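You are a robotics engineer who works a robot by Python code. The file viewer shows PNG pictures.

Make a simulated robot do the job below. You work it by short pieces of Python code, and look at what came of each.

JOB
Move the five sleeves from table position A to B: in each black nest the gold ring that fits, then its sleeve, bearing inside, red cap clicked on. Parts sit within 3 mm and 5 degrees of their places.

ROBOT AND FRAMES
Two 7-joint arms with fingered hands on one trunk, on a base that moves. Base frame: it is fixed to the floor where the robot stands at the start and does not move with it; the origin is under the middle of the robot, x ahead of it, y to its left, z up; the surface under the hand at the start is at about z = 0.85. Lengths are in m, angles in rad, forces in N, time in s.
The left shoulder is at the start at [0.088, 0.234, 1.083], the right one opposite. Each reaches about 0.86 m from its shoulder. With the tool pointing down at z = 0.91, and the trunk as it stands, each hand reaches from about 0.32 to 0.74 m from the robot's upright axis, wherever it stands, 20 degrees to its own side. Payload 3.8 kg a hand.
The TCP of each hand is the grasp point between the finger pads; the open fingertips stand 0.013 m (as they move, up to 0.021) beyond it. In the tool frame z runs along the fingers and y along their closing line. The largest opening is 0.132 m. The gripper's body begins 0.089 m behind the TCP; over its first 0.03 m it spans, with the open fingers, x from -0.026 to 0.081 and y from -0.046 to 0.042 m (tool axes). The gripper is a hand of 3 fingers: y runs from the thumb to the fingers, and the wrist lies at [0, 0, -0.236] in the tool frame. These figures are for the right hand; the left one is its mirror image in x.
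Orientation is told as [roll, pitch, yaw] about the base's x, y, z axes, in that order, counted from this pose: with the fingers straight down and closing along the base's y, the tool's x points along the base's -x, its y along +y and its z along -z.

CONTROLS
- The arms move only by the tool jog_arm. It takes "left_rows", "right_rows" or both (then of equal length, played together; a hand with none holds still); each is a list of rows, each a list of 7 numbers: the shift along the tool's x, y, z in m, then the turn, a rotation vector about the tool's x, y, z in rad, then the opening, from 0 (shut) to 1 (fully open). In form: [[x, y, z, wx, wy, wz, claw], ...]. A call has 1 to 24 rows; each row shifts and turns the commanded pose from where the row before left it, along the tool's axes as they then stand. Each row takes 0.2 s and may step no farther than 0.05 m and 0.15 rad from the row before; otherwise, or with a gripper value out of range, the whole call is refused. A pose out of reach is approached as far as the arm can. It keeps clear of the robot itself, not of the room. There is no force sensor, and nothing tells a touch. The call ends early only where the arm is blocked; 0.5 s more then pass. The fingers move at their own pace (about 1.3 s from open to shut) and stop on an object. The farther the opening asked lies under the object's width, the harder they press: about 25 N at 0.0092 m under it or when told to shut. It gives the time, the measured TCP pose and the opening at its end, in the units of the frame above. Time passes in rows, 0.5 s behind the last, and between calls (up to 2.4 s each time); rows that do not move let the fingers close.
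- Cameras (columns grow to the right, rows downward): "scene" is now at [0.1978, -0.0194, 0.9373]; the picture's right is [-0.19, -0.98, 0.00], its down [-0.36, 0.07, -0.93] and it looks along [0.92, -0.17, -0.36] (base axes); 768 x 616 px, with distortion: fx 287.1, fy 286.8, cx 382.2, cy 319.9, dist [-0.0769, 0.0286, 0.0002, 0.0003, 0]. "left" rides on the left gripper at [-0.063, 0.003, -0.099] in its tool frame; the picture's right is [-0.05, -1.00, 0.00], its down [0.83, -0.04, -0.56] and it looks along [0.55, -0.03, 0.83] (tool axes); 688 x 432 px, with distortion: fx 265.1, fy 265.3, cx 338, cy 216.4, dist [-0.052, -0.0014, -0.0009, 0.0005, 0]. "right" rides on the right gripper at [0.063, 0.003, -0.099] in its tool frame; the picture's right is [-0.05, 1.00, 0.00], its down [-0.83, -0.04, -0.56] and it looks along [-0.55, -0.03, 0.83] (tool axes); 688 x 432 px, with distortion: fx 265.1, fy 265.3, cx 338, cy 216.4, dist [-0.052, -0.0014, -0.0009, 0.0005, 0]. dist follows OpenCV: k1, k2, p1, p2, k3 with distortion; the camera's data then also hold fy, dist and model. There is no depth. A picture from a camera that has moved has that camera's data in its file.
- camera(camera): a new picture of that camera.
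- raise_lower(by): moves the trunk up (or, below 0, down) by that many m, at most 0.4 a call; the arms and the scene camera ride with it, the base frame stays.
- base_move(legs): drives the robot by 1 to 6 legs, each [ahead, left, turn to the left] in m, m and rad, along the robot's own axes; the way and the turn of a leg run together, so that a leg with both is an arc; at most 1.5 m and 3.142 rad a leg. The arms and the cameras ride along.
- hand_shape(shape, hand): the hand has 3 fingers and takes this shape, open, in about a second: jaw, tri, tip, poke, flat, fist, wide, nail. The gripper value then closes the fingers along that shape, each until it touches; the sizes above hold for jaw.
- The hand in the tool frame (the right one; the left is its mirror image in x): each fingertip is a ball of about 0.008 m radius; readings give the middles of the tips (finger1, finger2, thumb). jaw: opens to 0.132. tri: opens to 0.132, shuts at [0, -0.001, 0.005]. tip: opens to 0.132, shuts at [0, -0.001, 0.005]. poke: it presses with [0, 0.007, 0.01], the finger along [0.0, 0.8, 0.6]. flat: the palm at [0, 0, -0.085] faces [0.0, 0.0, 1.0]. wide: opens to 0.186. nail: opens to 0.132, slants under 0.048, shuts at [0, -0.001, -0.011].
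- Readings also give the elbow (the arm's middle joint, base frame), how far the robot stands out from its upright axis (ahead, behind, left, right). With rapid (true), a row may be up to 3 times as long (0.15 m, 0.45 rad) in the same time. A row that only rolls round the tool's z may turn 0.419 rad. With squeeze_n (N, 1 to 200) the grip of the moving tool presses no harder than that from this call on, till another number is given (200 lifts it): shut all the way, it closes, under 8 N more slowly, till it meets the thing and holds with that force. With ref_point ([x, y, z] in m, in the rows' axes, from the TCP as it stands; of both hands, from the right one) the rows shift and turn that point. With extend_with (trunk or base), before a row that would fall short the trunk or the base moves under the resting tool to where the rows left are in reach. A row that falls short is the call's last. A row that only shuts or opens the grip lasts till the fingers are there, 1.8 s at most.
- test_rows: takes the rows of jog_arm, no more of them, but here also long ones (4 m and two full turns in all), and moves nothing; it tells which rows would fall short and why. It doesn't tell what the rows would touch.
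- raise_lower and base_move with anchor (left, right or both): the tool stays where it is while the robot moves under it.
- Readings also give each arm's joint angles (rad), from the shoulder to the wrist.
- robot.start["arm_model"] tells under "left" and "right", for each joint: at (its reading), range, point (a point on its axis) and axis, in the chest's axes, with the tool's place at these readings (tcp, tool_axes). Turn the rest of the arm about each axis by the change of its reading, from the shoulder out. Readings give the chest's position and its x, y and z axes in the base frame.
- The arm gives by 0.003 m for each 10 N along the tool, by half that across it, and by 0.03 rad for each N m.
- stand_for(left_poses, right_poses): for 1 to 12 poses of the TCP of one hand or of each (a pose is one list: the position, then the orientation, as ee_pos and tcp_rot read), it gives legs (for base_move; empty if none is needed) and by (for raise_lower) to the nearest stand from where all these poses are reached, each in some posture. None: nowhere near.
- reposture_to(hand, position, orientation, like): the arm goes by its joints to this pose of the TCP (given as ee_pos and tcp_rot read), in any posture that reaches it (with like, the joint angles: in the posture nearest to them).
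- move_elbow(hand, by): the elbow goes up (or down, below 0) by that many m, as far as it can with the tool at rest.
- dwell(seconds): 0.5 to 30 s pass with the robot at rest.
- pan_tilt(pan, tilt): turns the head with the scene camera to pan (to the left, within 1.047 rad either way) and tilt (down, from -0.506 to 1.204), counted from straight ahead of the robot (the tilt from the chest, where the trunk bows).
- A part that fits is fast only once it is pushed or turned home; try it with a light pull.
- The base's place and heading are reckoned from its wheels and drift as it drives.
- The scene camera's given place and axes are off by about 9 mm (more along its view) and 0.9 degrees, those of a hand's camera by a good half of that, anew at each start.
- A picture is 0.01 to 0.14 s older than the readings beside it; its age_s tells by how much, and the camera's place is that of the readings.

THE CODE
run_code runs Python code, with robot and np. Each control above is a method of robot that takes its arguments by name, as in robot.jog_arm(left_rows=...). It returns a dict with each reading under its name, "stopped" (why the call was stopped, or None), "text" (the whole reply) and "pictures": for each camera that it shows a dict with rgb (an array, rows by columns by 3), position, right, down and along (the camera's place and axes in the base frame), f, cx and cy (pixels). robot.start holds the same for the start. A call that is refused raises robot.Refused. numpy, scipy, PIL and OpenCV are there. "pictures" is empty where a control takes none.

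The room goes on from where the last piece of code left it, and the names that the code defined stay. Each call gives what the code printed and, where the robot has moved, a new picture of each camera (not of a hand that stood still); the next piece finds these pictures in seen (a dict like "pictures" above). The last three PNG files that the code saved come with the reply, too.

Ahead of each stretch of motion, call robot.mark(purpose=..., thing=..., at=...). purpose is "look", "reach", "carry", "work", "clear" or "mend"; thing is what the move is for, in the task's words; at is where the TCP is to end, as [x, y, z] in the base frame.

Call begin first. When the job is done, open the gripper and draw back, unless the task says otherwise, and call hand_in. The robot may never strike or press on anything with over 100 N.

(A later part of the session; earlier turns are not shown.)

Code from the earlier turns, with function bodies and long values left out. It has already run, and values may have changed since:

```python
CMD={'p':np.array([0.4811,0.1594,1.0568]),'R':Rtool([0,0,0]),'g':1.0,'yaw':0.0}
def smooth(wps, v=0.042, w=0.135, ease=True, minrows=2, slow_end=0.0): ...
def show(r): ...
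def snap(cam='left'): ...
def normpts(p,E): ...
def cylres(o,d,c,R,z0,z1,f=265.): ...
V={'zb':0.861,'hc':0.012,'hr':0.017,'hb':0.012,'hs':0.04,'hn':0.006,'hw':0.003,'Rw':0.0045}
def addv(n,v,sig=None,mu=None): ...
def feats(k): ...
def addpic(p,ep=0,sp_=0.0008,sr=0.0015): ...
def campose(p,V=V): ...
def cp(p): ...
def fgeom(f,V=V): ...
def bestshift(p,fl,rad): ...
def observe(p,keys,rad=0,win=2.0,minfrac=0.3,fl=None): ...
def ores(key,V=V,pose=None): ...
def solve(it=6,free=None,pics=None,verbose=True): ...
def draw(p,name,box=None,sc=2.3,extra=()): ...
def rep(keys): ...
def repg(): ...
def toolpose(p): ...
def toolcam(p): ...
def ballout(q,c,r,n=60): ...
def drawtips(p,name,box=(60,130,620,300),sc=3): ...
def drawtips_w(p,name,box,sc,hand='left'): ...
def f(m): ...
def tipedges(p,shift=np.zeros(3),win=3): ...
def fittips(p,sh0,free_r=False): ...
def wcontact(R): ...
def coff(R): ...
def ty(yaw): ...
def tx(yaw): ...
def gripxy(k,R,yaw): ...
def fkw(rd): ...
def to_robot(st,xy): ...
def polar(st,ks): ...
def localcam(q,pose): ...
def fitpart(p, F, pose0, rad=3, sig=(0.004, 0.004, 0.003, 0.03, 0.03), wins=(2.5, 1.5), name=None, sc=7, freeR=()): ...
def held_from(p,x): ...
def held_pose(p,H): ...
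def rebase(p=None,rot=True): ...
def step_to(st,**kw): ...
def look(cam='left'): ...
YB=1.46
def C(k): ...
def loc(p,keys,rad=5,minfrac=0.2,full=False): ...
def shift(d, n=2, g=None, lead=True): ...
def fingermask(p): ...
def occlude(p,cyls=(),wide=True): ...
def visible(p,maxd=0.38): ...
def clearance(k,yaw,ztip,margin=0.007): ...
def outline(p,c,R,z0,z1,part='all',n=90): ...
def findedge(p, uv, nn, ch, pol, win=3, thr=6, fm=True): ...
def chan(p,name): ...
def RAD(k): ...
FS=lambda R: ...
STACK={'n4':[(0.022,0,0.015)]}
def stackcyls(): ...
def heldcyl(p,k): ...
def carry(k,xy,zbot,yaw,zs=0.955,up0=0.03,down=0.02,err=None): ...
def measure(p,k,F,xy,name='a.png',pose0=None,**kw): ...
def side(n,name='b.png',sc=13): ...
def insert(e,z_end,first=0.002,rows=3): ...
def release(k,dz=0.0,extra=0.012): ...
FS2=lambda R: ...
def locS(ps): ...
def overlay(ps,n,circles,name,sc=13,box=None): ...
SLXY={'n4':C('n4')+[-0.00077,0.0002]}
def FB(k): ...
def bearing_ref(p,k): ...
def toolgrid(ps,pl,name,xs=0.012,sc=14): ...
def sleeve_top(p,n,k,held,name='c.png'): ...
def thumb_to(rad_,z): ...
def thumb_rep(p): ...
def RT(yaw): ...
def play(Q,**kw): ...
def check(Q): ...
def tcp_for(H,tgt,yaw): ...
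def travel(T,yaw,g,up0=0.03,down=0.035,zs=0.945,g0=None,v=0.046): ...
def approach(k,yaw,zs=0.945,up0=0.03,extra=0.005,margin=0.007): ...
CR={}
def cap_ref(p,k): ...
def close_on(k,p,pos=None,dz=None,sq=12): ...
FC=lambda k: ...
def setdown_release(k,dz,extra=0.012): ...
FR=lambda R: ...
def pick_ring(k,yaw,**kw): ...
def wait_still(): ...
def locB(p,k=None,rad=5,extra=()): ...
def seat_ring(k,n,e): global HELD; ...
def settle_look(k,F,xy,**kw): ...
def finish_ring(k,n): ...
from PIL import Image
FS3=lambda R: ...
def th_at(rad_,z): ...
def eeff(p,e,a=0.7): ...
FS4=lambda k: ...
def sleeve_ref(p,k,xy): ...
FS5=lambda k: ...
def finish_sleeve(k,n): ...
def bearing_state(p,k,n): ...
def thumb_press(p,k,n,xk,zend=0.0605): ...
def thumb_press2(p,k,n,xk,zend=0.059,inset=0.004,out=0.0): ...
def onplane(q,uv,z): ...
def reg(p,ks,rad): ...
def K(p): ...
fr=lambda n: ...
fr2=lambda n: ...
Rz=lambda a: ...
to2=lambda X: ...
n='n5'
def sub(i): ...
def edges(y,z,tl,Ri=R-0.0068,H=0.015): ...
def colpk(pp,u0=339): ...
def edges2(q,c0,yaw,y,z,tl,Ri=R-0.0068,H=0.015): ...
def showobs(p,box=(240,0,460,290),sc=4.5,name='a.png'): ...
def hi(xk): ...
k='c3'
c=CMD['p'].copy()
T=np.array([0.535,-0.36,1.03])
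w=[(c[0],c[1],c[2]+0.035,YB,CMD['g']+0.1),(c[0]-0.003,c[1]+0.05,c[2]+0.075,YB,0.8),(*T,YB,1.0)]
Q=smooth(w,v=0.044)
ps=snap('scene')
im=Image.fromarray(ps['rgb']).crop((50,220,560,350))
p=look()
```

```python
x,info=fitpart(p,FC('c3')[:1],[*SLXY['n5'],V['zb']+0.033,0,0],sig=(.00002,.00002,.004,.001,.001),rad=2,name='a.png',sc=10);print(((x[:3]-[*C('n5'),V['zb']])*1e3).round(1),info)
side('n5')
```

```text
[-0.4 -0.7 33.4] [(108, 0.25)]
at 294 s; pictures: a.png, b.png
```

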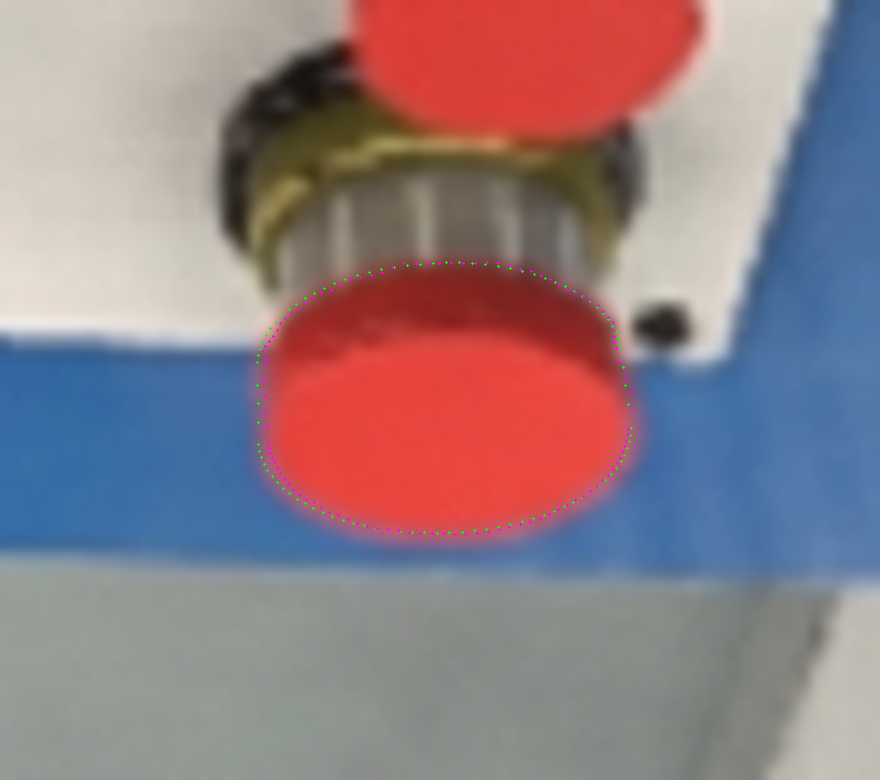

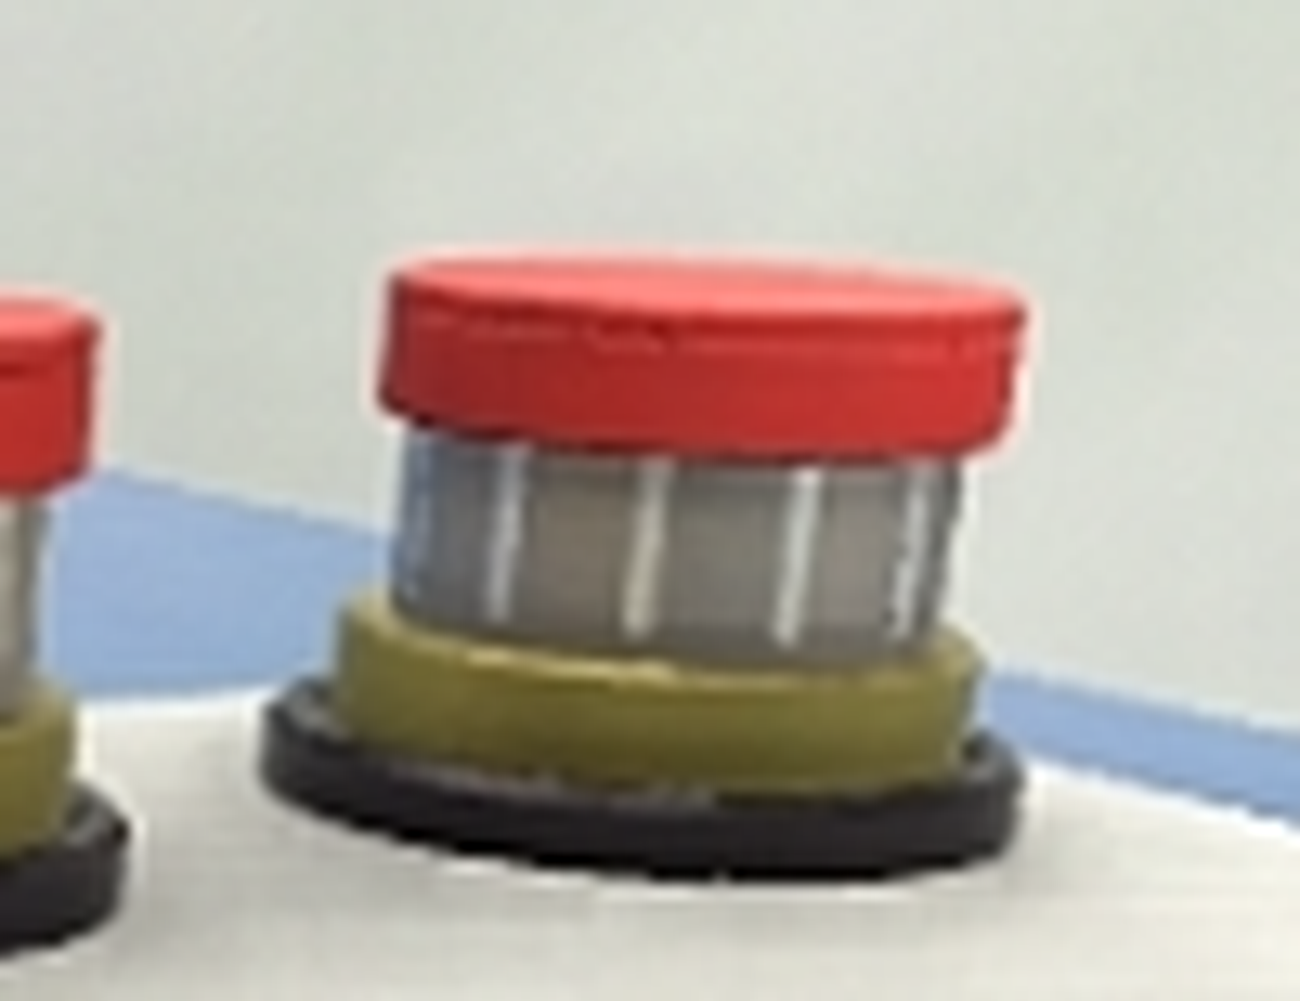

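Request:
hand_in()

```text
Handed in.
```

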